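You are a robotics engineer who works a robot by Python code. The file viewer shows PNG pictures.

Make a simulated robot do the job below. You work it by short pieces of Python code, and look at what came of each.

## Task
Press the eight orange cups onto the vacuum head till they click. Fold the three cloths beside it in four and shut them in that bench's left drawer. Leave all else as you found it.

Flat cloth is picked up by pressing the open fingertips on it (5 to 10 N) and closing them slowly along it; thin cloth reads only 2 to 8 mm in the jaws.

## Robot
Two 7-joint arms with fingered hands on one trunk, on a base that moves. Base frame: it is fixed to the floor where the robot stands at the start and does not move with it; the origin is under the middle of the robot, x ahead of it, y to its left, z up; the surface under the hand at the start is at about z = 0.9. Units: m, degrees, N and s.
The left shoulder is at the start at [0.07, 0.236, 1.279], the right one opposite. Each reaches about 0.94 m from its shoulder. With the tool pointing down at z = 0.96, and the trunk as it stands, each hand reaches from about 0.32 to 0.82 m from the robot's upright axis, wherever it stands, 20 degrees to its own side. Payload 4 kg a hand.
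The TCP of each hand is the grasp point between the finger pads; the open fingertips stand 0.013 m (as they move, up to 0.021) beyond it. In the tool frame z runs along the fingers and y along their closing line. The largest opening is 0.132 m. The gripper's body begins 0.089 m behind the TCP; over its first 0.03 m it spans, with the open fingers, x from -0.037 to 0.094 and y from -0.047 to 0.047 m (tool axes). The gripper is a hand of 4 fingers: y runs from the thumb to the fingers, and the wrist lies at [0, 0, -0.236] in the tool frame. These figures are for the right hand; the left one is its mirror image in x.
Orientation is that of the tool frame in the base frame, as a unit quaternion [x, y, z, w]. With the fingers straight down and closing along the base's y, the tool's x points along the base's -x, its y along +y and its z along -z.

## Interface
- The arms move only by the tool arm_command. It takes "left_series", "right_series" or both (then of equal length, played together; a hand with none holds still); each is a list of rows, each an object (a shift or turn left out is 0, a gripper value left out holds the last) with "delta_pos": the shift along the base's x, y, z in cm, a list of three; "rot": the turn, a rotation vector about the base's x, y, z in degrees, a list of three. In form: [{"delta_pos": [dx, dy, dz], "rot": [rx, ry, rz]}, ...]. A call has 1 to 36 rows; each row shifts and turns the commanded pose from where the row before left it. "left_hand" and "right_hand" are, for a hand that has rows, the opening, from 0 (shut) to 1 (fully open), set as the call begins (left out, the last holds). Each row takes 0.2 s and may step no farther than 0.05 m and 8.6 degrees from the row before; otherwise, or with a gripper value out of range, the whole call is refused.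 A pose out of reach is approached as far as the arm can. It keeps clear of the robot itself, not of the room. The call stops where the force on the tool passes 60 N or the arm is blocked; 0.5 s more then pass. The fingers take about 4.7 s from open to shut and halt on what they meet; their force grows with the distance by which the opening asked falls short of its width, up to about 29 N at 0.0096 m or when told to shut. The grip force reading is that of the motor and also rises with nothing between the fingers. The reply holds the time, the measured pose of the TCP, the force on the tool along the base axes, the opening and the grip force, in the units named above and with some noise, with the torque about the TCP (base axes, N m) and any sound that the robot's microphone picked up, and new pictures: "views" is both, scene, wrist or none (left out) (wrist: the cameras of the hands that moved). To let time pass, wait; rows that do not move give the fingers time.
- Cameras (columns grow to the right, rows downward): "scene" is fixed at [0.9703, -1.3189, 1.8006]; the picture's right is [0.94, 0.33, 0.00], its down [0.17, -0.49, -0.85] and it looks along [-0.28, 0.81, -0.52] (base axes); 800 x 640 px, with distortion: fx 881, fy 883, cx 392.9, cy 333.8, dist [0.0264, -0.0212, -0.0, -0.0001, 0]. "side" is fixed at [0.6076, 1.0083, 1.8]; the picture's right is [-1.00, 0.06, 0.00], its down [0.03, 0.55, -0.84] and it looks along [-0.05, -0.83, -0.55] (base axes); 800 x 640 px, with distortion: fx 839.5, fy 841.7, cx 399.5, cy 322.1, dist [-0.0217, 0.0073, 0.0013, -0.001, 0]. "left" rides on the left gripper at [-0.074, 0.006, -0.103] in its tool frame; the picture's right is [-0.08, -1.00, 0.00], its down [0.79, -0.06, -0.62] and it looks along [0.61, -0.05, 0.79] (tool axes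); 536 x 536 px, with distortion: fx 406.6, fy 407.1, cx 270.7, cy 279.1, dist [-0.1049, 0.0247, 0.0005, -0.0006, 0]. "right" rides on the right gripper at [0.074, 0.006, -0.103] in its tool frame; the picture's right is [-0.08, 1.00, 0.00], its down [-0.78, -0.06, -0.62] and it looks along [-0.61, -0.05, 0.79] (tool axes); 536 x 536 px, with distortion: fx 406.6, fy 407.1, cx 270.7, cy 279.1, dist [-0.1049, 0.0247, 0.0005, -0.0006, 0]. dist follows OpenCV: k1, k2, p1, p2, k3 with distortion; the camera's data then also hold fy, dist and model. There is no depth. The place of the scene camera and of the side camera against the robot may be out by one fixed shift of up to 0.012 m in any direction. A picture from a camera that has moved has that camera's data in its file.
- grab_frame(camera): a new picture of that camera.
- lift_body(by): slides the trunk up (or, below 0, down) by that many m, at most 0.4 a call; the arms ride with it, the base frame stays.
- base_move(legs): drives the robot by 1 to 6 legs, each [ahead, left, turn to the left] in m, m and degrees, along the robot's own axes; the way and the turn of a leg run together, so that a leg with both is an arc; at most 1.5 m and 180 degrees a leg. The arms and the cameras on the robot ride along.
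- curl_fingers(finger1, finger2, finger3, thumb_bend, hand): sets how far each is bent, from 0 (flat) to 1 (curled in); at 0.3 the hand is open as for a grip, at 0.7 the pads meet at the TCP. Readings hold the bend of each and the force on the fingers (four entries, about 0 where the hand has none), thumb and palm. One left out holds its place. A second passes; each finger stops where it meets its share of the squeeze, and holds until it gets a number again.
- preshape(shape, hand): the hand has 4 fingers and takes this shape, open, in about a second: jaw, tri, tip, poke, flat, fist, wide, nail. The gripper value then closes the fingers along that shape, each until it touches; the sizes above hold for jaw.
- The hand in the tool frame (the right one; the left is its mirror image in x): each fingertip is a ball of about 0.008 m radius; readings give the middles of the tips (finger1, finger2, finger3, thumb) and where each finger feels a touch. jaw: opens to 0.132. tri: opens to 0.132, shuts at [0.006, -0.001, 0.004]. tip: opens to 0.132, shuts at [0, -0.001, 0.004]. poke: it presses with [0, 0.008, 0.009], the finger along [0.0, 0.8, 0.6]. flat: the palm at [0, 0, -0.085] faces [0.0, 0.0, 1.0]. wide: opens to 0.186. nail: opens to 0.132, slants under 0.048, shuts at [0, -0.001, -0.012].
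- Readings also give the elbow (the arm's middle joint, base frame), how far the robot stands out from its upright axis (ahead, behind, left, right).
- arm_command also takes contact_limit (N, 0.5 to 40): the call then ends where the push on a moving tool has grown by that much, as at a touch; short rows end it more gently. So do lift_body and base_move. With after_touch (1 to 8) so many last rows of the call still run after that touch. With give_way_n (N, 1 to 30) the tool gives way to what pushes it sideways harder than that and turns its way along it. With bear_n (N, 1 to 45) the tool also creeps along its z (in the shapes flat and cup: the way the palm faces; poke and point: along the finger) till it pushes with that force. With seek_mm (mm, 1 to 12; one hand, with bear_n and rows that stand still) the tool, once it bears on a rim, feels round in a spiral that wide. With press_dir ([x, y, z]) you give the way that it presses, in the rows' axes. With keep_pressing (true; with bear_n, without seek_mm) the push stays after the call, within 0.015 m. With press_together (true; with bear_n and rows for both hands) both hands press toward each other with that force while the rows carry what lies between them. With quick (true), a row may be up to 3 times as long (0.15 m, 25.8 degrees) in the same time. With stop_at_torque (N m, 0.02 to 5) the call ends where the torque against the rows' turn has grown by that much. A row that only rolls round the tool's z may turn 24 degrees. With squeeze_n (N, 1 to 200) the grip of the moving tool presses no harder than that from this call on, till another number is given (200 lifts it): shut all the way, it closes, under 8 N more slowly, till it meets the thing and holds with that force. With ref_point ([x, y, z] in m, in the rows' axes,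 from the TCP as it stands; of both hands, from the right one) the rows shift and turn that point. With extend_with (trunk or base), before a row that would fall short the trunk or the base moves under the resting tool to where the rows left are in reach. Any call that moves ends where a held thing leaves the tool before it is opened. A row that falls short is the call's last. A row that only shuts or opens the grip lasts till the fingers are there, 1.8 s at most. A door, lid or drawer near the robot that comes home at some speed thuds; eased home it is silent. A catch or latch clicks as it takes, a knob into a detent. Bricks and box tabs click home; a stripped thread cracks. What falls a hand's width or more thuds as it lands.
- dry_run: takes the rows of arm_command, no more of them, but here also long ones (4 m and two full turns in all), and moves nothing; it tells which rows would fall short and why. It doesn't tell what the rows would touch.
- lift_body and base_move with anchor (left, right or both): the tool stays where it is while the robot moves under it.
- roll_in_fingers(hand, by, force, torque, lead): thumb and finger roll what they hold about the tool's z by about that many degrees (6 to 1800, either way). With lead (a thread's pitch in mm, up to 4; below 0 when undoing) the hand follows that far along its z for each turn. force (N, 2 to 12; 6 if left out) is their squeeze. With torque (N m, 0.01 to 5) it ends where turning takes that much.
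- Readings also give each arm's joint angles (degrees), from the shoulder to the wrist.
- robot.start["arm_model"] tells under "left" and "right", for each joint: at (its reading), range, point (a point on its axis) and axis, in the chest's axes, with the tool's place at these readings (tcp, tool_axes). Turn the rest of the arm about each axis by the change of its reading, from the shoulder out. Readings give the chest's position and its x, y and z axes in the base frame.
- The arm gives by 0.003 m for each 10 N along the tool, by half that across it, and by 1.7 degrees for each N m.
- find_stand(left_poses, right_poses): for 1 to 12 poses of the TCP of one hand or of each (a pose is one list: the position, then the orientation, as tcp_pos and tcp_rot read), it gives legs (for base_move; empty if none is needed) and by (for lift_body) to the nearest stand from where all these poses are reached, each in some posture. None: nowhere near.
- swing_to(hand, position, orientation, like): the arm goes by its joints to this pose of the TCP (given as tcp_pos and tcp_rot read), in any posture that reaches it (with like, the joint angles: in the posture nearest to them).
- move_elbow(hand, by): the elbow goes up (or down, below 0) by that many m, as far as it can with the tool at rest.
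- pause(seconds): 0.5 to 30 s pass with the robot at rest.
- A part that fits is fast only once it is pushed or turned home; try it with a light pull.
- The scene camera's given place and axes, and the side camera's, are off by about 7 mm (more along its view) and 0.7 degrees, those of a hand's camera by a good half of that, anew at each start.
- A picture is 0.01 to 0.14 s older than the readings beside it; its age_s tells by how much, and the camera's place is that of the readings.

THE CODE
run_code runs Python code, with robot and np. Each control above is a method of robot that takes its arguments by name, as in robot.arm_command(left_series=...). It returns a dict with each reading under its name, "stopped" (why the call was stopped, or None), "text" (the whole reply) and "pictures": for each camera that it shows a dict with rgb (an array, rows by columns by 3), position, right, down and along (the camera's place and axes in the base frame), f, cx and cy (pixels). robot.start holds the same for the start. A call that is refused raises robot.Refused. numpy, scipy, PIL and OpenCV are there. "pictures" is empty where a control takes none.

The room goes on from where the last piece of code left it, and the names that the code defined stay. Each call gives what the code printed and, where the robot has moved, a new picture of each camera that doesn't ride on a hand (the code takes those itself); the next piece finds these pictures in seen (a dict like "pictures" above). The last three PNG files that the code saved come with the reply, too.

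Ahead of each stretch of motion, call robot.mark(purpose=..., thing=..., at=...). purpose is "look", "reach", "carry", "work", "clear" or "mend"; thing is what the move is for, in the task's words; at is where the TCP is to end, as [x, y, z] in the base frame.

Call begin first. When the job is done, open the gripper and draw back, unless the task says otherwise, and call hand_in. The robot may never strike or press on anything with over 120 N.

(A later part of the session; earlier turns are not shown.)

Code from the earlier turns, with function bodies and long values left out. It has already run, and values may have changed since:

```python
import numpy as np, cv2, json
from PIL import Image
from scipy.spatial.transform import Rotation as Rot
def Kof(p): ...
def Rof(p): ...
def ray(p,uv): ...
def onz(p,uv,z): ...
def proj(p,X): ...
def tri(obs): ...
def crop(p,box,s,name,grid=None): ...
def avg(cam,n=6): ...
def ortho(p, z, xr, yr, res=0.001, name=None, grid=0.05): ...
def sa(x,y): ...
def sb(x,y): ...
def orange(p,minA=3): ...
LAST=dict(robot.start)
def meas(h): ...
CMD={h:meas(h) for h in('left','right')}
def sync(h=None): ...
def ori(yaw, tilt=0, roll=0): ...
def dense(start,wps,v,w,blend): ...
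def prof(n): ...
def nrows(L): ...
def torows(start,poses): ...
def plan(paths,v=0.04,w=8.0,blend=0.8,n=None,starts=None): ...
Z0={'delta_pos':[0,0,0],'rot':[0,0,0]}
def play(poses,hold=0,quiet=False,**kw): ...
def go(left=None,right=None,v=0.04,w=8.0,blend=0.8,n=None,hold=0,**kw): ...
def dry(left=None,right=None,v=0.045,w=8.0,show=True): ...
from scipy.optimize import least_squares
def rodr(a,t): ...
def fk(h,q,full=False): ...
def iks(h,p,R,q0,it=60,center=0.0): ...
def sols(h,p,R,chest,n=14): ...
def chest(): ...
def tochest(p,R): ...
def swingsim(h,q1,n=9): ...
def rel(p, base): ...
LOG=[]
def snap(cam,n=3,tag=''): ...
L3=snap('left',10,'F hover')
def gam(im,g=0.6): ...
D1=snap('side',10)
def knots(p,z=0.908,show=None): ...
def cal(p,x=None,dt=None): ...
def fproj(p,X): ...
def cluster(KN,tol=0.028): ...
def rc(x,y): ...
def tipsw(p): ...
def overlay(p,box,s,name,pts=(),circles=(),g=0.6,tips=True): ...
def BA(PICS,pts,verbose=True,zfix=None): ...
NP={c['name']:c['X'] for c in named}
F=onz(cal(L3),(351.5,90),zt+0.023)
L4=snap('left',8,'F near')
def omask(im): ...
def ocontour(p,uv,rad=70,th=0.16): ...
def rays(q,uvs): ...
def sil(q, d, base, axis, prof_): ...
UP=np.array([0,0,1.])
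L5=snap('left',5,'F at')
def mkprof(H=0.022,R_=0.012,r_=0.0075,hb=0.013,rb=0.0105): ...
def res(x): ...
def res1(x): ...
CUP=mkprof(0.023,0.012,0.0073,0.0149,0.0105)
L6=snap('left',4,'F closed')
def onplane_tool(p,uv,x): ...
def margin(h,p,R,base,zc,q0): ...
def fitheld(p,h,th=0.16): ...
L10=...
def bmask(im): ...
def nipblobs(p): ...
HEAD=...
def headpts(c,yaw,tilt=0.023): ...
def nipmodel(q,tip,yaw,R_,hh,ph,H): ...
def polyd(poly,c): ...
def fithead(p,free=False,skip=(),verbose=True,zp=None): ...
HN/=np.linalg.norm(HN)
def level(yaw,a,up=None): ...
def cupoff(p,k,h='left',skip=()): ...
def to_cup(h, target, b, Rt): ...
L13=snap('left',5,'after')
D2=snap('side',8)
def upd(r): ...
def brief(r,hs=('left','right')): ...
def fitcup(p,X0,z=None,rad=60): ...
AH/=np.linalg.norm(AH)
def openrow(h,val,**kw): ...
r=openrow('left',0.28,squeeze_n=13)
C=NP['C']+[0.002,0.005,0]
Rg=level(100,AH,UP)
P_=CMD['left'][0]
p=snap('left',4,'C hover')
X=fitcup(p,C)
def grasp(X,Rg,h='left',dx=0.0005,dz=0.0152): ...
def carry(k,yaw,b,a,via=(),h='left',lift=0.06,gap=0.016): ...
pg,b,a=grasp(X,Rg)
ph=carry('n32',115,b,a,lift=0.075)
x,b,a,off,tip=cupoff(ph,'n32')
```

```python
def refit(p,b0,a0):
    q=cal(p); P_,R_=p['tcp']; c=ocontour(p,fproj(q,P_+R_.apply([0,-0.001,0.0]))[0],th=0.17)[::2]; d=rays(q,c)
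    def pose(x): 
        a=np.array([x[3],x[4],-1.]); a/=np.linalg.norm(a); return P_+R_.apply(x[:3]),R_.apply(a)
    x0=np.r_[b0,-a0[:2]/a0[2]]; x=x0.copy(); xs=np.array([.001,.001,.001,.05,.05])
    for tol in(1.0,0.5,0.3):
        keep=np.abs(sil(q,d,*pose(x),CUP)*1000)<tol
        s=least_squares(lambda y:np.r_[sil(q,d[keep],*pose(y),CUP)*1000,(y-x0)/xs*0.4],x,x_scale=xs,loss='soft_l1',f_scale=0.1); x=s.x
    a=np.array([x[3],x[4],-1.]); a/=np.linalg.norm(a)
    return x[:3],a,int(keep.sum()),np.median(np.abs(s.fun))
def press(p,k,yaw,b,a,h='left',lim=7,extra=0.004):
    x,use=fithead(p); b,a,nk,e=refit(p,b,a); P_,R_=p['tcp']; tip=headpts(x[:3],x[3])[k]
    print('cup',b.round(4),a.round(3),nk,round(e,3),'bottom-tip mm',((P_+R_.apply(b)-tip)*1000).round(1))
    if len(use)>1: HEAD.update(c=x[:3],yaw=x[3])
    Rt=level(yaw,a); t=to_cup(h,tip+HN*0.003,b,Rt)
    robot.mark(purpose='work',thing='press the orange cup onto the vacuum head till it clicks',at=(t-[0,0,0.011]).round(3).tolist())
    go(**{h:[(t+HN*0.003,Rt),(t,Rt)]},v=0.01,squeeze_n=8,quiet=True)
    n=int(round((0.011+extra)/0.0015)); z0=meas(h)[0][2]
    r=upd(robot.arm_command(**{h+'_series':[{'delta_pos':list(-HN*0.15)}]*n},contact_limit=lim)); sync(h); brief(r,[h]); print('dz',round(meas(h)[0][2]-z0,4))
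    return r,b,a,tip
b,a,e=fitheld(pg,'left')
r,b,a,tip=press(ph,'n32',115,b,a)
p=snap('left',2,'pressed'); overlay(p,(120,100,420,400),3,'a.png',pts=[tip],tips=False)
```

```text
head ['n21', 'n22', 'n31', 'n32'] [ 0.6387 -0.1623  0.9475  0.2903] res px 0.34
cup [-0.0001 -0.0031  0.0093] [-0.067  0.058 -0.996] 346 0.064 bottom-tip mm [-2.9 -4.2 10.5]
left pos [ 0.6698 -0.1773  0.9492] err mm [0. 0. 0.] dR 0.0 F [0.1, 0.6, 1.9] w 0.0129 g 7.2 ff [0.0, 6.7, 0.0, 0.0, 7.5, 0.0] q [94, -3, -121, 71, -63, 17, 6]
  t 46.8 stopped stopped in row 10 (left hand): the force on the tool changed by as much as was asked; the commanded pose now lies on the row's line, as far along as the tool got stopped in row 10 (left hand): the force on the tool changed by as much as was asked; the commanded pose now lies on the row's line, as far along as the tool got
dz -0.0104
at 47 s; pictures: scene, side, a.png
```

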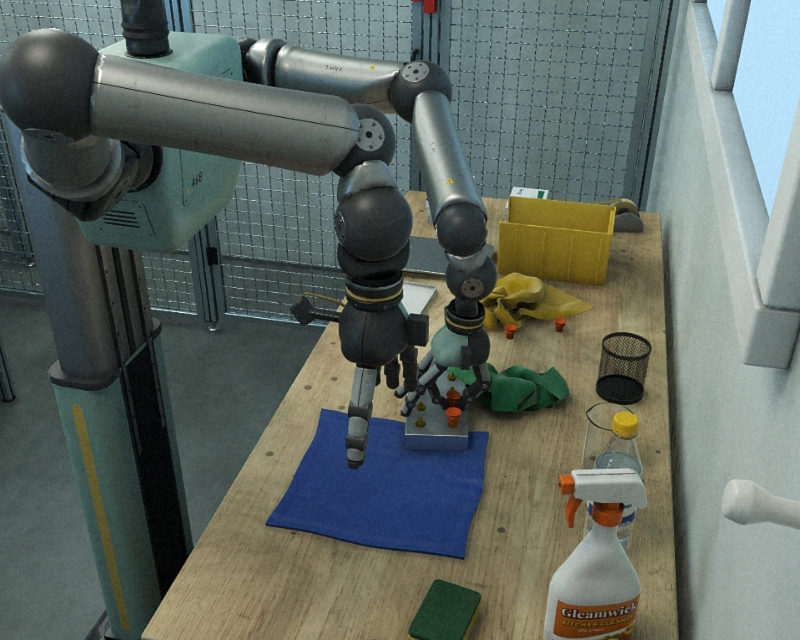

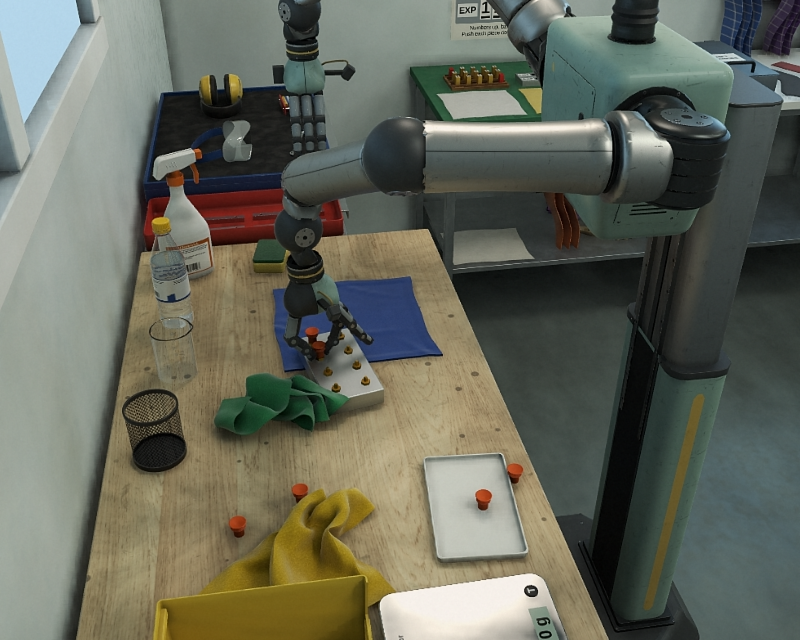

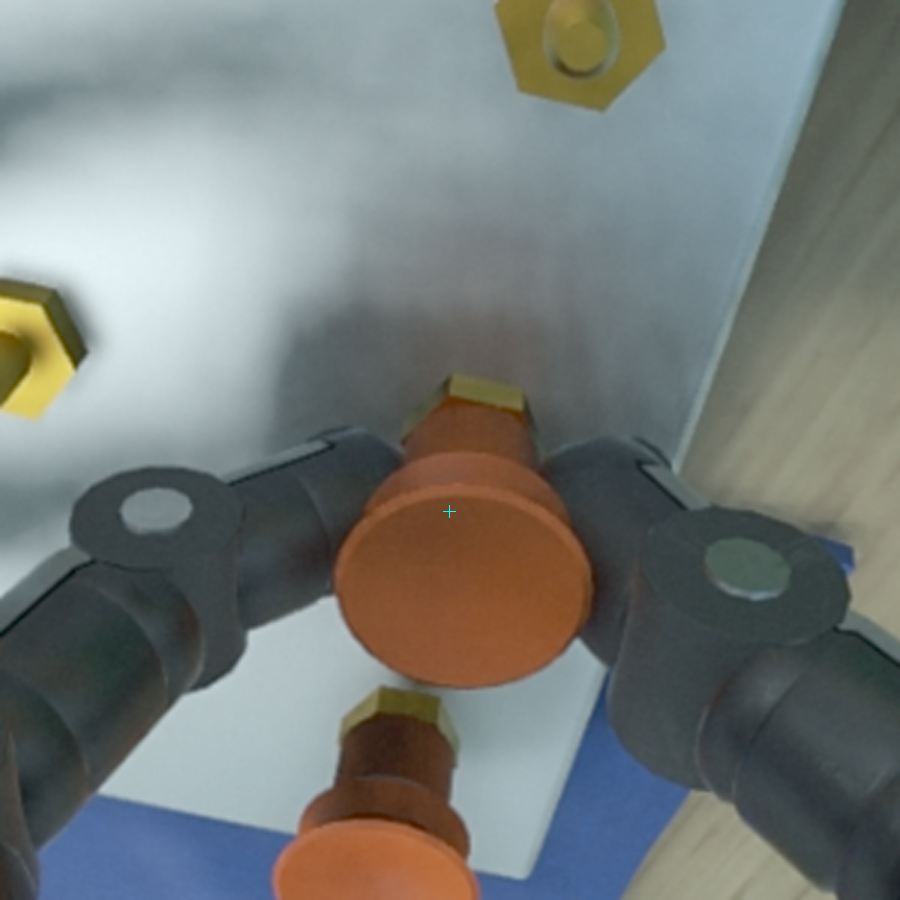

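```python
p=snap('left',8,'pressed'); crop(gam(p['rgb']),(190,200,350,440),5,'a.png',20)
x,use=fithead(p,skip=('n32','n42','n31')); b2,a2,nk,e=refit(p,b,a); P_,R_=p['tcp']; N=headpts(x[:3],x[3])
print(b2,a2,nk,e,((P_+R_.apply(b2)-N['n32'])*1000).round(1))
X=fitcup(p,N['n42']+[0,0,0.015]); print(((X-N['n42'])*1000).round(1))
X=fitcup(L13,N['n42']+[0,0,0.015]); x,use=fithead(L13,skip=('n42','n31'));print(((X-headpts(x[:3],x[3])['n42'])*1000).round(1))
print(r['text'])
```

```text
head ['n21', 'n22'] [ 0.6394 -0.1601  0.9475  0.2939] res px 0.28
[-0.00059971 -0.0028462   0.00940238] [-0.07286063  0.04518692 -0.99631796] 358 0.08600513122384093 [ 0.4 -0.9 -8.1]
cup at [ 0.6851 -0.2203  0.939 ] res 0.086 vs guess mm [ 0.9 -1.7 -1.8]
[ 0.9 -1.7 -9.8]
cup at [ 0.6807 -0.222   0.9406] res 0.084 vs guess mm [-3.6 -3.4 -0.1]
head ['n32', 'n41'] [ 0.6374 -0.1625  0.9471  0.2665] res px 0.4
[-0.   0.2 -7.7]
t: 46.8
left_tcp_pos: [0.6698, -0.1773, 0.9492]
left_tcp_rot: [0.842, -0.538, -0.037, 0.02]
left_ft_force: [0.1, 0.6, 1.9]
left_moment: [0.02, -0.02, 0.01]
left_width: 0.0129
left_grip_force: 7.2
left_shape: tip
left_bend: [0.19, 0.69, 0.27, 0.65]
left_finger forces: [0.0, 6.7, 0.0, 0.0, 7.5, 0.0]
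left_fingertips: [[-0.0238, 0.0833, 0.0016], [0.0003, 0.011, 0.0045], [0.023, 0.0786, 0.0038], [-0.0003, -0.0157, 0.0032]]
left_touch: [-, [-0.0004, 0.0049, 0.0031], -, [0.0, -0.0095, 0.0039]]
left_joint angles: [93.7, -2.8, -121.0, 71.1, -63.2, 17.4, 5.9]
left_elbow: [0.5341, 0.0279, 1.3871]
right_tcp_pos: [0.6805, -0.5677, 1.1972]
right_tcp_rot: [-0.038, 0.999, 0.001, -0.005]
right_ft_force: [0.0, -0.3, 0.0]
right_moment: [0.06, 0.02, 0.0]
right_width: 0.132
right_grip_force: 0.0
right_shape: jaw
right_bend: [0.3, 0.3, 0.3, 0.3]
right_finger forces: [0.0, 0.0, 0.0, 0.0, 0.0, 0.0]
right_fingertips: [[0.0227, 0.0737, 0.0054], [-0.0007, 0.0749, 0.0044], [-0.0232, 0.0739, 0.0054], [0.0004, -0.0754, 0.0038]]
right_joint angles: [-34.8, 132.2, 29.5, 99.1, -71.2, 31.1, 37.8]
right_elbow: [0.4052, -0.6589, 1.5659]
left joints allow a turn about the tool's z of: [190.0, -180.0]
trunk travel left (down, up): [-0.86, 0.08]
robot x, y, heading: [0.1327, -0.1957, 4.3]
stands out: [0.6, 0.29, 0.3, 0.57]
chest position: [0.1397, -0.1982, 1.3806]
chest axes: [[0.9967, 0.0807, -0.0036], [-0.0807, 0.9967, 0.0016], [0.0037, -0.0013, 1.0]]
stopped in row 10 (left hand): the force on the tool changed by as much as was asked; the commanded pose now lies on the row's line, as far along as the tool got
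at 47 s; pictures: a.png
```

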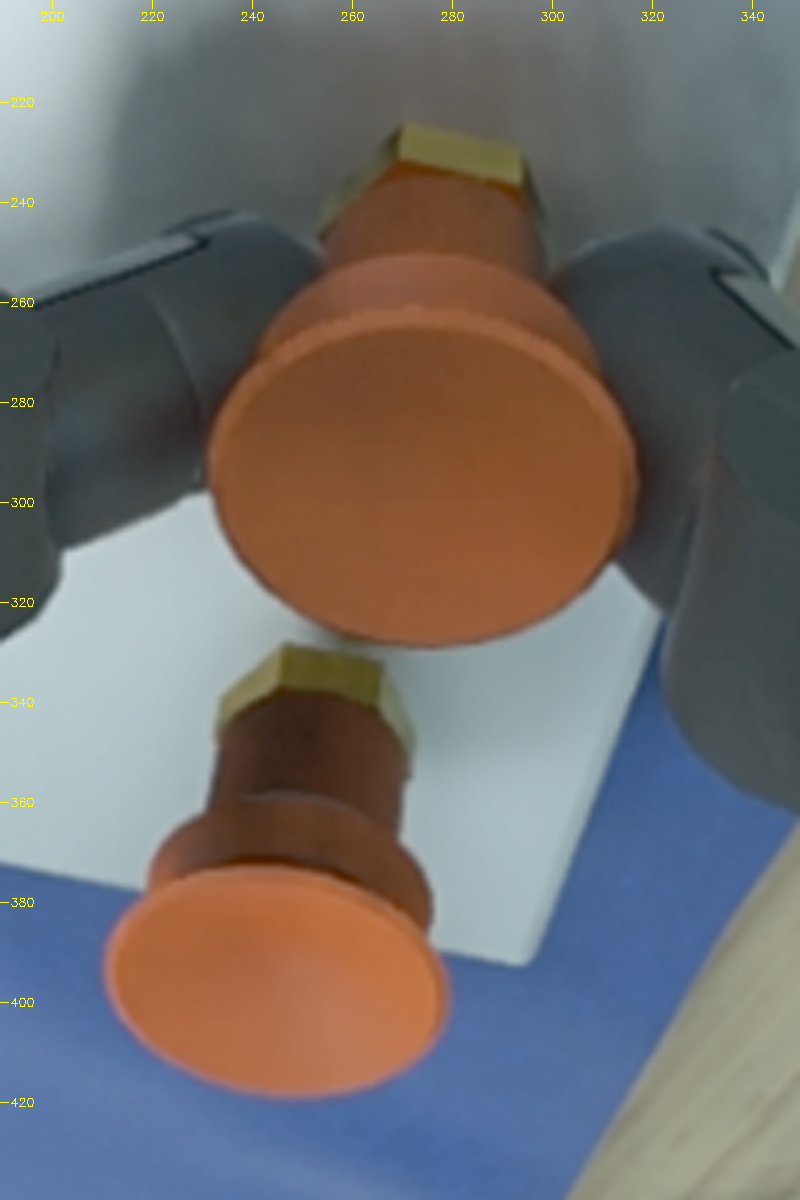

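```python
z0=meas('left')[0][2]
r=upd(robot.arm_command(left_series=[{'delta_pos':list(-HN*0.1)}]*6,contact_limit=13)); sync('left'); brief(r,['left']); print(meas('left')[0][2]-z0,LAST.get('left_touch'))
p=snap('left',4,'pressed'); crop(gam(p['rgb']),(190,200,350,440),4,'a.png',20)
```

```text
left pos [ 0.6704 -0.1772  0.9474] err mm [0. 0. 0.] dR 0.0 F [0.4, 3.2, 11.4] w 0.0135 g 8.4 ff [0.0, 7.6, 0.0, 0.0, 19.5, 0.0] q [94, -3, -121, 71, -63, 17, 6]
  t 48.2 stopped None heard: snap
-0.0018000000000000238 [None, [-0.0009, 0.0059, 0.0034], None, [0.0027, -0.0143, 0.0089]]
at 48 s; pictures: scene, side, a.png
```

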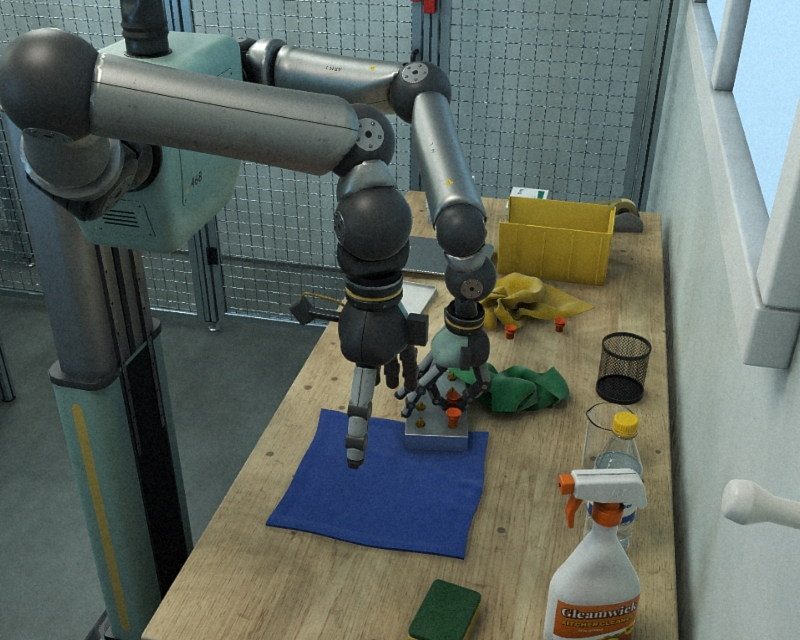

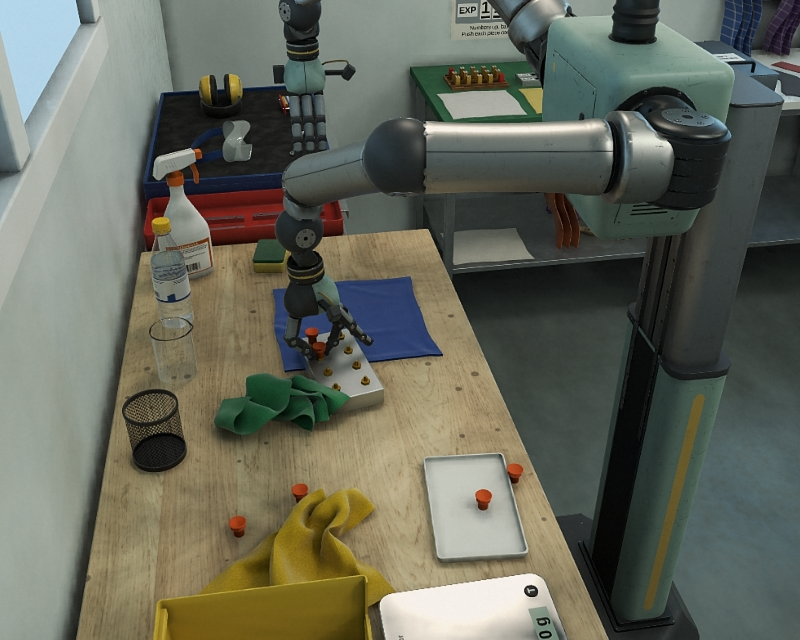

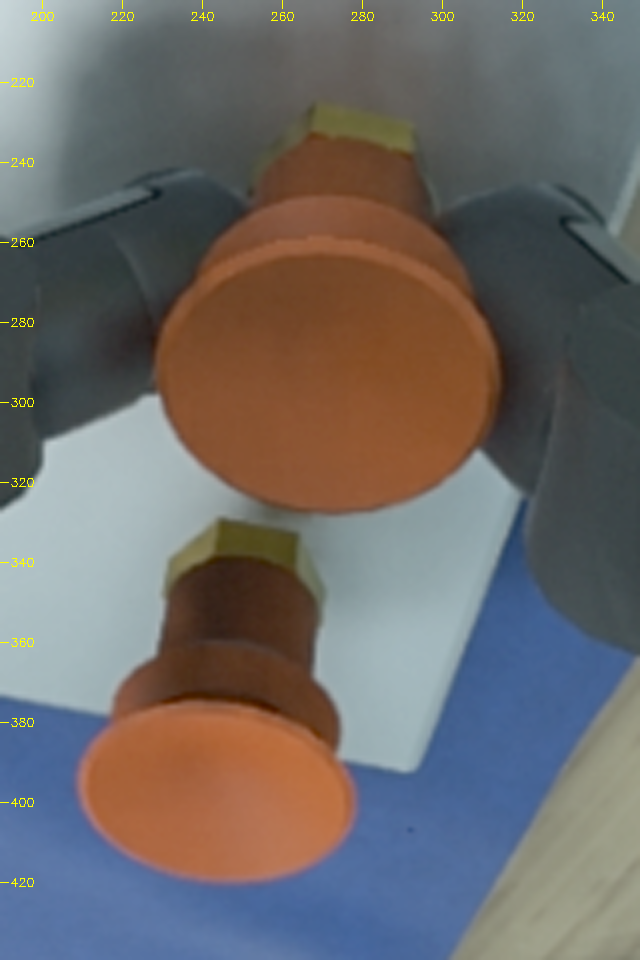

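```python
CMD['left']=(np.array([0.6698,-0.1773,0.9492])-HN*0.006,CMD['left'][1])
def raw(h,rows,quiet=False,**kw):
    r=upd(robot.arm_command(**{h+'_series':rows},**kw))
    if r['stopped'] or 'a touch in' in r['text'] or any(k in kw for k in('bear_n','give_way_n')): sync(h)
    else:
        p,R=CMD[h]
        for w in rows: p=p+np.array(w.get('delta_pos',[0,0,0]))/100; R=Rot.from_rotvec(w.get('rot',[0,0,0]),degrees=True)*R
        CMD[h]=(p,R)
    if not quiet: brief(r,[h])
    return r
def tug(h='left',up=0.0018):
    d=meas(h)[0][2]+up-CMD[h][0][2]
    r=raw(h,[{'delta_pos':list(HN*d*50)}]*2+[Z0,Z0]); return r
def release_to(Xn,yaw,thing,via=(),h='left',rise=0.05,hov=0.055,op=0.29):
    robot.mark(purpose='clear',thing='orange cup on the vacuum head',at=(CMD[h][0]+[0,0,rise]).round(3).tolist())
    r=openrow(h,op)
    Rg=level(yaw,AH,UP); P_=CMD[h][0]
    robot.mark(purpose='reach',thing=thing,at=[round(float(Xn[0]),3),round(float(Xn[1]),3),round(float(Xn[2])-0.007,3)])
    zb=Xn[2]-0.023
    go(**{h:[(P_+[0,0,rise],None)]+list(via)+[((Xn[0],Xn[1],zb+hov+0.04),Rg),((Xn[0],Xn[1],zb+hov),Rg)]},v=0.04,hold=1)
    p=snap(h,4,'hover'); X=fitcup(p,Xn); return p,X,Rg
r=tug()
r=dry(left=[((0.66,-0.17,1.0),None),((0.432,0.1625,1.0),level(165,AH,UP)),((0.432,0.1625,0.92),None)],show=False); print(r['text'].split('\n')[0][:300])
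r=dry(left=[((0.66,-0.17,1.0),None),((0.376,0.109,1.0),level(172,AH,UP)),((0.376,0.109,0.915),None)],show=False); print(r['text'].split('\n')[0][:300])
```

```text
left pos [ 0.6692 -0.1773  0.9487] err mm [ 0.6 -0.   0.5] dR 0.3 F [0.9, 2.5, 1.7] w 0.0132 g 8.0 ff [0.0, 6.0, 0.0, 0.0, 12.7, 0.0] q [94, -3, -121, 71, -63, 17, 6]
  t 49.1 stopped None 
every row is in reach
left hand would fall short: row 11 (row 11: joint 4, 5 at its end (1 is at the shoulder); short by 0.024 m and 4.0 degrees; another posture of the arm reaches the last pose; with extend_with the robot looks for a place from which the rows are in reach)
at 49 s; pictures: scene, side
```

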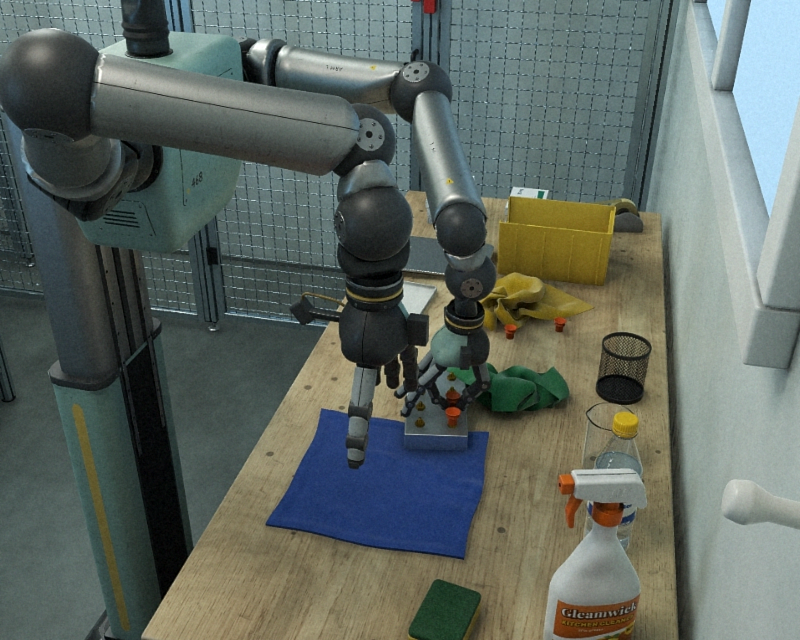

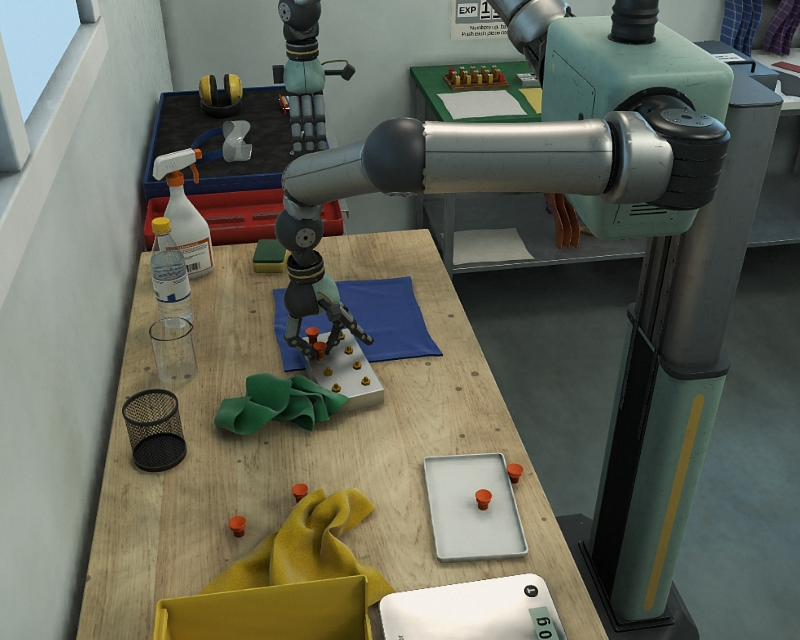

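```python
r=raw('left',[{'delta_pos':list(HN*0.1)}]*2+[Z0,Z0])
p,X,Rg=release_to(NP['A']+[0.001,0.002,0],183,'orange cup on the tray',via=[((0.56,0.0,1.01),level(150,AH,UP))])
overlay(p,(0,0,536,536),1.6,'a.png',circles=[(X+[0,0,0.023],0.012),(X,0.0073)])
```

```text
left pos [ 0.6692 -0.1772  0.9492] err mm [ 0.6 -0.   2. ] dR 0.3 F [-0.5, 1.8, -2.2] w 0.0129 g 7.5 ff [0.0, 6.2, 0.0, 0.0, 8.5, 0.0] q [94, -3, -121, 71, -63, 17, 6]
  t 50.0 stopped None 
left pos [0.4323 0.1628 0.959 ] err mm [0.5 1.7 1.4] dR 0.5 F [-0.2, 0.0, 0.1] w 0.039 g 0.0 ff [0.1, 0.1, 0.0, 0.1, 0.0, 0.0] q [97, 78, -123, 132, -65, -12, 47]
  t 56.1 stopped None 
cup at [0.4326 0.1657 0.9012] res 0.033 vs guess mm [-0.2  1.2 -4.1]
at 56 s; pictures: scene, side, a.png
```

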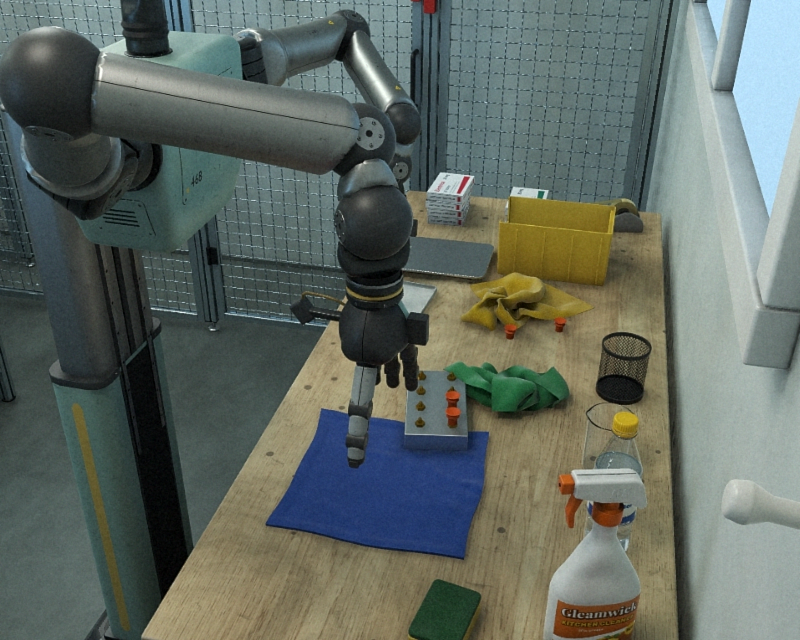

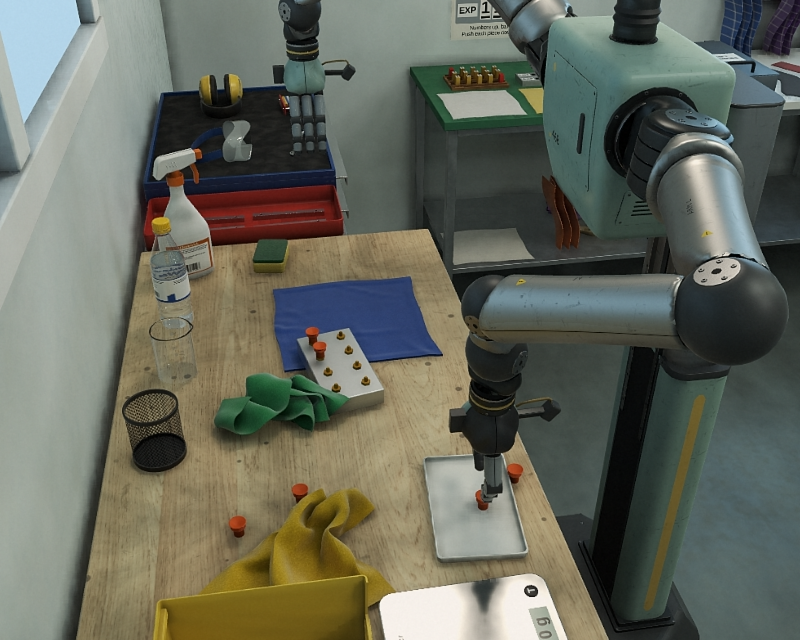

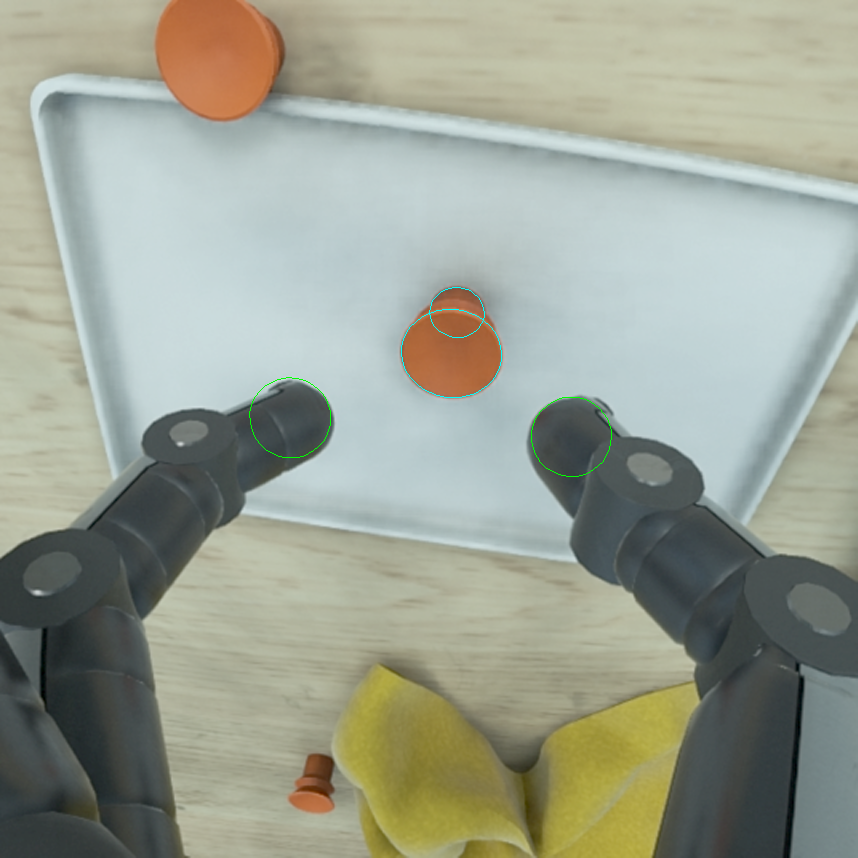

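```python
def grasp(X,Rg,h='left',dx=0.0005,dz=0.0170):
    t=X+[0,0,dz]-Rg.apply([dx,-0.0015,0])+(CMD[h][0]-meas(h)[0])
    t=t+Rg.apply([0,0,-0.004])*[1,1,0]
    go(**{h:[((t[0],t[1],t[2]+0.024),Rg),(t,Rg)]},v=0.014,quiet=True)
    r=go(**{h:[(None,None)]},n=1,**{h+'_hand':0.0},squeeze_n=9)
    p=snap(h,4,'held'); b,a,e=fitheld(p,h); print('held',b.round(4),a.round(3),round(e,3)); return p,b,a,e
def press(p,k,yaw,b,a,h='left',lim=14,extra=0.007):
    x,use=fithead(p); b,a,nk,e=refit(p,b,a); P_,R_=p['tcp']; tip=headpts(x[:3],x[3])[k]
    off=P_+R_.apply(b)-tip
    print('cup',b.round(4),a.round(3),nk,round(e,3),'bottom-tip mm',(off*1000).round(1))
    assert nk>150 and e<0.15 and np.abs(off[:2]).max()<0.012 and off[2]>0.005 and k in use
    if len(use)>1: HEAD.update(c=x[:3],yaw=x[3])
    Rt=level(yaw,a); t=to_cup(h,tip+HN*0.003,b,Rt)
    robot.mark(purpose='work',thing='press the orange cup onto the vacuum head till it clicks',at=(t-[0,0,0.011]).round(3).tolist())
    go(**{h:[(t+HN*0.003,Rt),(t,Rt)]},v=0.01,quiet=True)
    n=int(round((0.011+extra)/0.002)); z0=meas(h)[0][2]
    r=raw(h,[{'delta_pos':list(-HN*0.2)}]*n,contact_limit=lim); print('dz',round(meas(h)[0][2]-z0,4))
    return r,b,a,tip
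def tug(h='left',up=0.0038):
    d=meas(h)[0][2]+up-CMD[h][0][2]
    return raw(h,[{'delta_pos':list(HN*d*100/3)}]*3+[Z0,Z0])
pg,b,a,e=grasp(X,Rg)
assert e<0.15 and 0.009<LAST['left_width']<0.018
ph=carry('n22',115,b,a,lift=0.06,via=[((0.55,0.02,1.01),level(150,a))],gap=0.02)
r,b,a,tip=press(ph,'n22',115,b,a)
p=snap('left',3,'pressed')
Image.fromarray(np.hstack([overlay(ph,(120,100,420,400),2,None,pts=[tip],tips=False),overlay(p,(120,100,420,400),2,None,tips=False)])).save('a.png')
```

```text
left pos [0.4325 0.1646 0.9205] err mm [ 0.2  1.6 -0.8] dR 0.5 F [-0.3, 0.4, 1.5] w 0.0 g 7.8 ff [0.1, 0.0, 0.0, 0.0, 0.0, 0.0] q [88, 76, -121, 127, -59, -16, 43]
  t 60.4 stopped stopped in row 1 (left hand): the held thing left the tool; the commanded pose is now the measured one stopped in row 1 (left hand): the held thing left the tool; the commanded pose is now the measured one
held [-0.0599 -0.0028 -0.0838] [-0.454 -0.131 -0.881] 0.0
Traceback (most recent call last):
  File "code37", line 24, in <module>
    assert e<0.15 and 0.009<LAST['left_width']<0.018
           ^^^^^^^^^^^^^^^^^^^^^^^^^^^^^^^^^^^^^^^^^
AssertionError
at 60 s; pictures: scene, side
```

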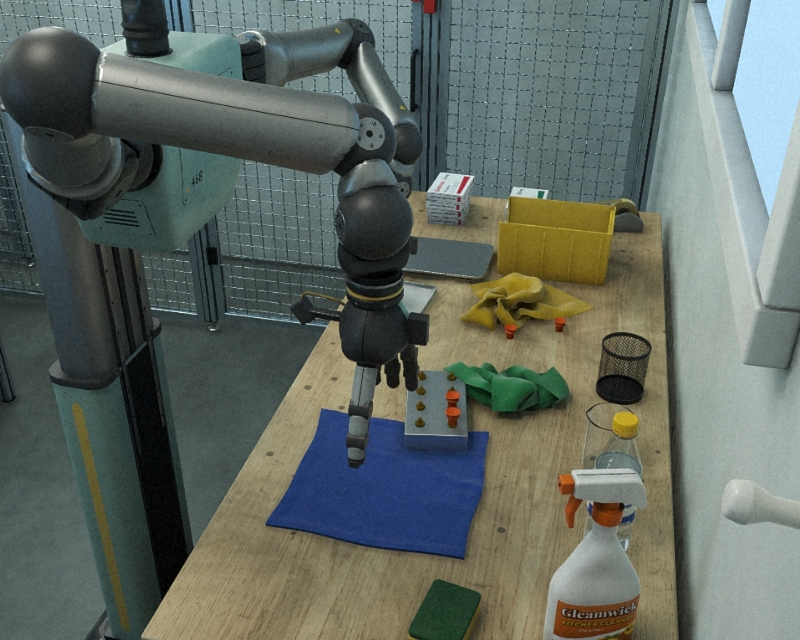

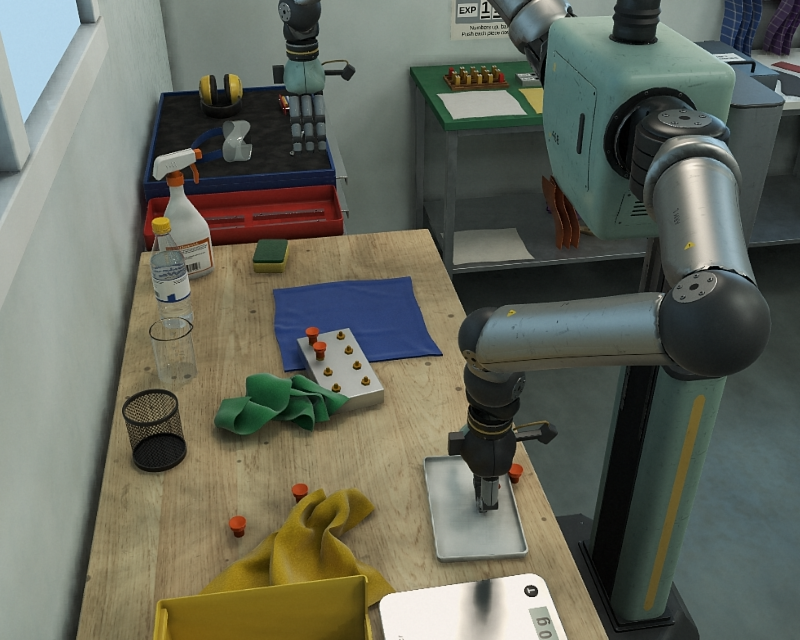

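```python
p=snap('left',4,'lost'); crop(gam(p['rgb']),(0,0,536,536),1.8,'a.png',50); crop(gam(pg['rgb']),(0,0,536,536),1.2,'c.png',50)
D=snap('side',6); crop(gam(D['rgb'],0.8),(380,380,640,640),4,'b.png',20)
for c,s in orange(D): 
    if c[1]>280: print(c,s)
```

```text
[312.3 331.3] [307 328  11   9  76]
[319.3 346.1] [313 342  13  11  97]
[516.  470.1] [510 464  13  15 128]
[299.5 489.2] [292 484  16  11 141]
[237.3 522.8] [229 516  17  15 184]
at 60 s; pictures: a.png, c.png, b.png
```

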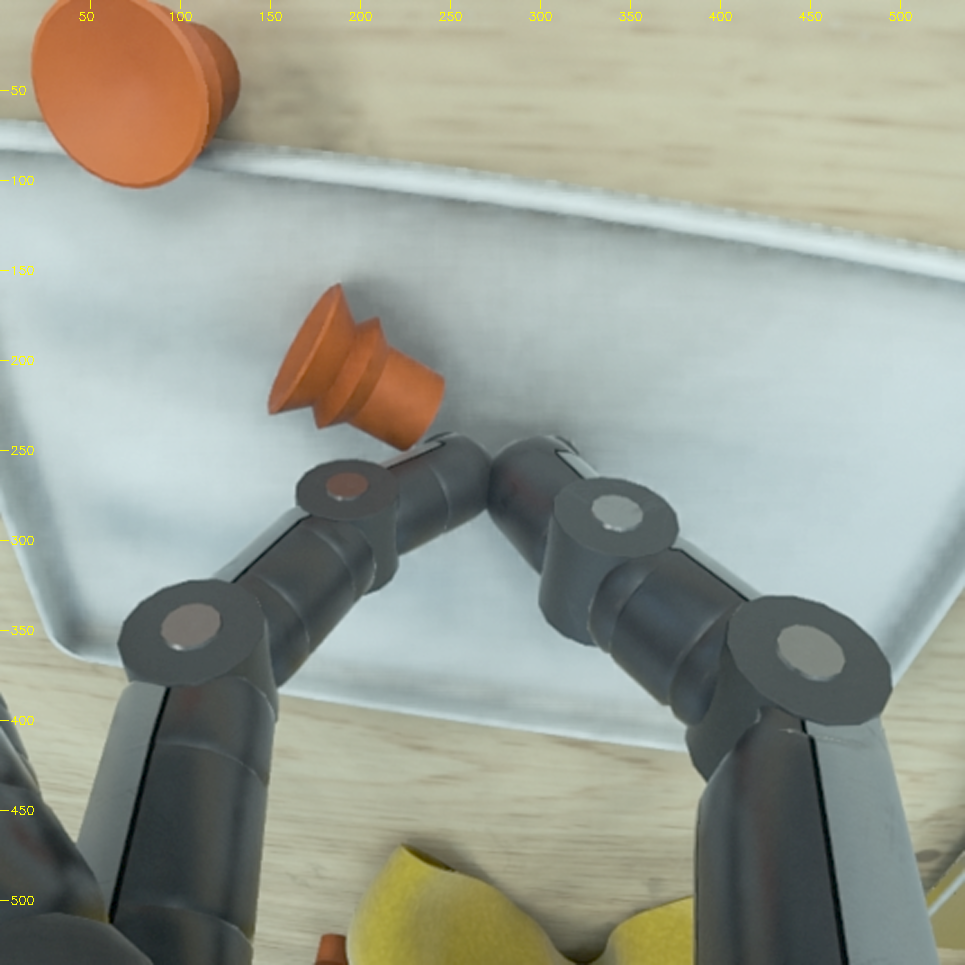

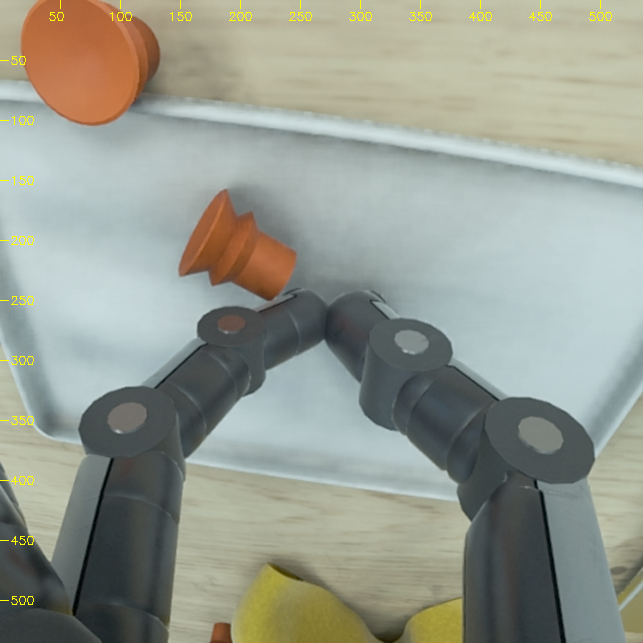

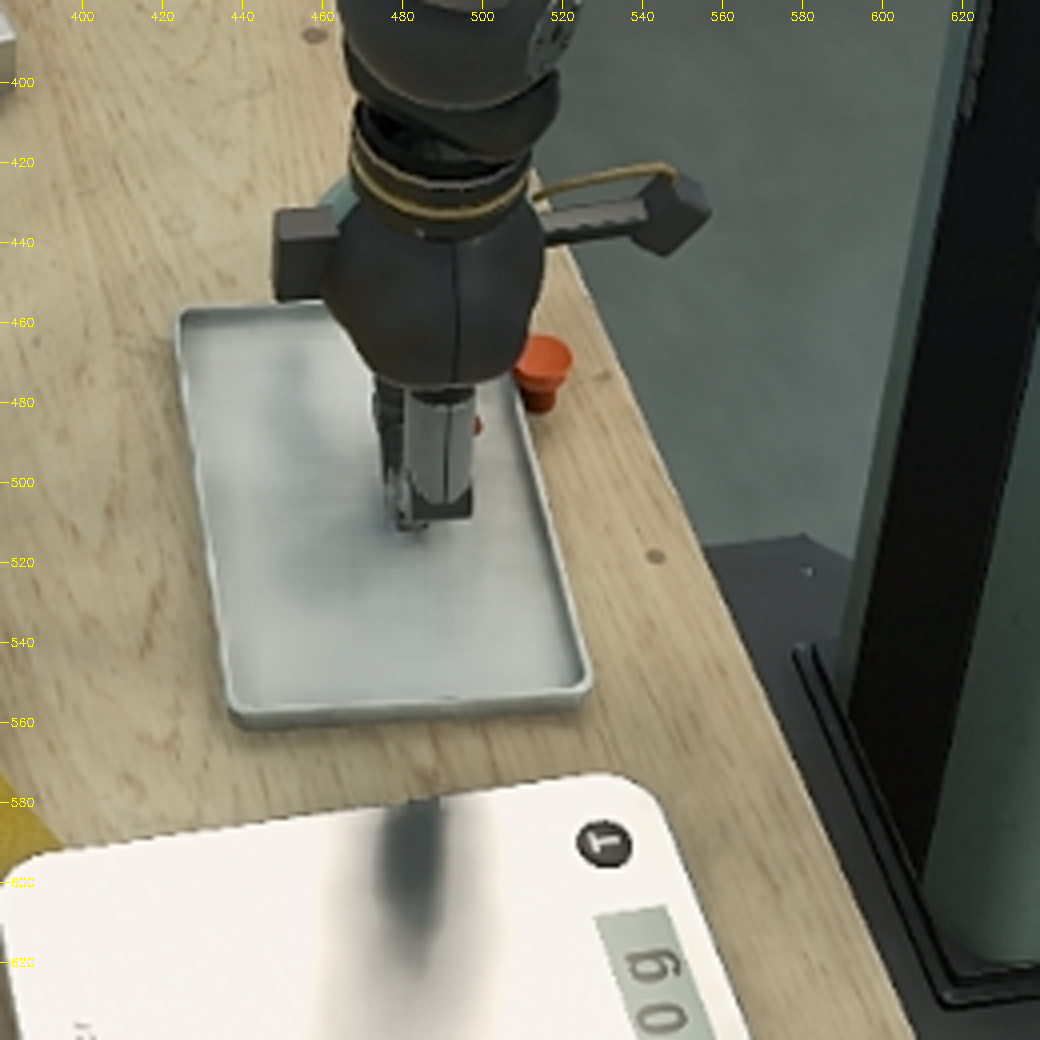

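```python
def subedge(p,c):
    im=p['rgb'].astype(np.float32); n=len(c)
    t=np.roll(c,-8,0)-np.roll(c,8,0); nr=np.stack([t[:,1],-t[:,0]],1); nr/=np.linalg.norm(nr,axis=1,keepdims=True)+1e-9
    if np.mean(np.sum(nr*(c-c.mean(0)),1))<0: nr=-nr
    ss=np.arange(-3.5,3.51,0.25); pts=c[:,None]+nr[:,None]*ss[None,:,None]
    v=cv2.remap(im,pts[...,0].astype(np.float32),pts[...,1].astype(np.float32),cv2.INTER_LINEAR)
    fg=v[:,1:5].mean(1); bg=v[:,-5:-1].mean(1); dd=bg-fg; L=np.linalg.norm(dd,axis=1)
    al=np.einsum('ijk,ik->ij',v-fg[:,None],dd)/(L**2+1e-6)[:,None]
    k=np.abs(ss)<=2.51; pos=2.625-np.clip(al[:,k],-0.2,1.2).sum(1)*0.25
    ok=(L>25)&(np.abs(pos)<1.6)&(c>4).all(1)&(c<531).all(1)
    return (c+nr*pos[:,None])[ok]
_oc=ocontour
def ocontour(p,uv,rad=70,th=0.16): return subedge(p,_oc(p,uv,rad,th))
def mkprof(H,R_,r_,hb,rb,h1=0.0105,hg=0.0172,rg=0.008):
    seg=lambda a,b,n:[(a[0]+(b[0]-a[0])*s,a[1]+(b[1]-a[1])*s) for s in np.linspace(0,1,n)]
    return seg((0,r_),(h1,r_),8)+seg((h1,r_),(hb,rb),4)[1:]+seg((hb,rb),(hg,rg),3)[1:]+seg((hg,rg),(H-0.0008,R_),5)[1:]+[(H,R_)]
obs=[]
for p_ in (L4,L5):
    q=cal(p_); c=ocontour(p_,fproj(q,F)[0])[::3]; obs.append((q,rays(q,c)))
def res(x): return np.concatenate([sil(q,d,np.array([x[0+2*i],x[1+2*i],0.9012]),UP,mkprof(*x[4:9])) for i,(q,d) in enumerate(obs)])*1000
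s=least_squares(res,[F[0],F[1],F[0],F[1],0.023,0.012,0.0073,0.0145,0.0104],x_scale=0.001,loss='soft_l1',f_scale=0.1); print(s.x.round(5),np.median(np.abs(s.fun)))
CUP=mkprof(*s.x[4:9]); CUPX=s.x[4:9].copy()
hov=[p_ for p_ in LOG if p_['tag'] in('C hover','hover')]
fitcup(L3,F);fitcup(L4,F);fitcup(L5,F);XC=fitcup(hov[0],NP['C']);XA=fitcup(hov[1],NP['A'])
held=[p_ for p_ in LOG if p_['tag']=='held']
for X_,p_ in((fitcup(L5,F),L5),(XC,held[0]),(XA,held[1])):
    P_,R_=p_['tcp']; print('pinch level in tool',R_.inv().apply(X_+[0,0,0.011]-P_).round(4))
for p_ in (L6,L10,held[0]): print([np.round(v,4) for v in fitheld(p_,'left')])
```

```text
[0.31431 0.58705 0.31424 0.58734 0.02292 0.01195 0.00742 0.01474 0.01047] 0.03805398677196679
cup at [0.3162 0.5867 0.9   ] res 0.069 vs guess mm [ 0.5  0.1 -0.9]
cup at [0.3143 0.5871 0.9012] res 0.026 vs guess mm [-1.4  0.4  0.4]
cup at [0.3141 0.5874 0.9014] res 0.031 vs guess mm [-1.6  0.7  0.5]
cup at [ 0.5989 -0.0149  0.901 ] res 0.029 vs guess mm [1.8 3.4 0.6]
cup at [0.4308 0.1657 0.9045] res 0.026 vs guess mm [-1.   3.2 -0.8]
cup at [0.3141 0.5874 0.9014] res 0.031 vs guess mm [-1.6  0.7  0.5]
pinch level in tool [-0.0012 -0.0015  0.0035]
pinch level in tool [-0.0002 -0.0008  0.0033]
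pinch level in tool [-0.0016 -0.0016  0.0049]
[array([-0.0023, -0.0025,  0.0096]), array([ 0.0021,  0.1022, -0.9948]), np.float64(0.0312)]
[array([-0.003 , -0.0018,  0.0088]), array([ 0.0117,  0.1108, -0.9938]), np.float64(0.0347)]
[array([-0.0011, -0.0031,  0.008 ]), array([-0.0495,  0.0467, -0.9977]), np.float64(0.031)]
at 60 s; pictures: none, as the robot has not moved
```

```python
def fitlying(p,b0,ax0):
    q=cal(p); uv=fproj(q,np.array(b0)+np.array(ax0)*0.012)[0]
    m=(omask(p['rgb'])>0.16).astype(np.uint8); n,l,st,ce=cv2.connectedComponentsWithStats(m)
    i=min([i for i in range(1,n) if st[i,4]>100],key=lambda i:np.linalg.norm(ce[i]-uv))
    c=ocontour(p,ce[i],rad=int(max(st[i,2:4])/2+10))[::3]; d=rays(q,c); o=q['position']
    hs=np.linspace(0,CUP[-1][0],47); rs=np.interp(hs,*np.array(CUP).T); t=np.linspace(0,2*np.pi,48,endpoint=False)
    def axis(x): return np.array([np.cos(x[3])*np.cos(x[4]),np.sin(x[3])*np.cos(x[4]),np.sin(x[4])])
    def res(x):
        a=axis(x); e1=np.cross(a,UP); e1/=np.linalg.norm(e1); e2=np.cross(a,e1); out=[]
        for h_,r_ in CUP:
            uv=fproj(q,x[:3]+a*h_+r_*(np.outer(np.cos(t),e1)+np.outer(np.sin(t),e2))); out.append(uv)
        ds=[]
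        for u0,u1 in zip(out[:-1],out[1:]):
            u=np.vstack([u0,u1]); ds.append(polyd(u[cv2.convexHull(u.astype(np.float32),returnPoints=False)[:,0]],c))
        return np.min(ds,0)
    x0=np.r_[b0,np.arctan2(ax0[1],ax0[0]),np.arcsin(ax0[2])]; xs=np.array([.001]*3+[.05,.05])
    s=least_squares(lambda y:res(x0+(y-1)*xs),np.ones(5),loss='soft_l1',f_scale=0.5,diff_step=1e-2,max_nfev=40); x=x0+(s.x-1)*xs
    print('lying base',x[:3].round(4),'az,el',np.degrees(x[3:]).round(1),'res px',np.median(np.abs(s.fun)).round(2)); return x[:3],axis(x)
p=[p_ for p_ in LOG if p_['tag']=='lost'][0]; q=cal(p)
b0=onz(q,(237,229),0.912); l0=onz(q,(170,194),0.916); print(b0,l0)
LB,LA=fitlying(p,b0,(l0-b0)/np.linalg.norm(l0-b0))
B=NP['B']+[0.0,0.003,0]; Rg=level(180,AH,UP); P_=CMD['left'][0]
path=[(P_+[0,0.0,0.04],None),((B[0],B[1],0.958),Rg),((B[0],B[1],0.952),Rg)]
r=dry(left=path+[((B[0],B[1],0.917),Rg)],show=False,v=0.02); print(r['text'].split('\n')[0][:300])
if 'every row' in r['text']:
    robot.mark(purpose='reach',thing='orange cup at the bench edge',at=[B[0],B[1],0.918])
    go(left=path[:1],v=0.03,quiet=True)
    go(left=path[1:],v=0.015,left_hand=0.29,hold=2)
    p=snap('left',4,'hover'); X=fitcup(p,B); overlay(p,(0,0,536,536),1.6,'a.png',circles=[(X+[0,0,0.023],0.012),(X,0.0073)])
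```

```text
[0.42253629 0.15376626 0.912     ] [0.41147079 0.13377785 0.916     ]
lying base [0.4228 0.1523 0.9118] az,el [-120.5   10.8] res px 0.24
every row is in reach
left pos [0.3757 0.112  0.9511] err mm [ 0.4 -0.1  0.9] dR 0.1 F [-0.3, 0.0, 0.2] w 0.0378 g 0.1 ff [0.0, 0.1, 0.0, 0.0, 0.0, 0.1] q [87, 76, -119, 142, -65, -23, 55]
  t 63.6 stopped None 
cup at [0.3754 0.1116 0.9016] res 0.036 vs guess mm [-0.6 -0.3  0.4]
at 64 s; pictures: scene, side, a.png
```

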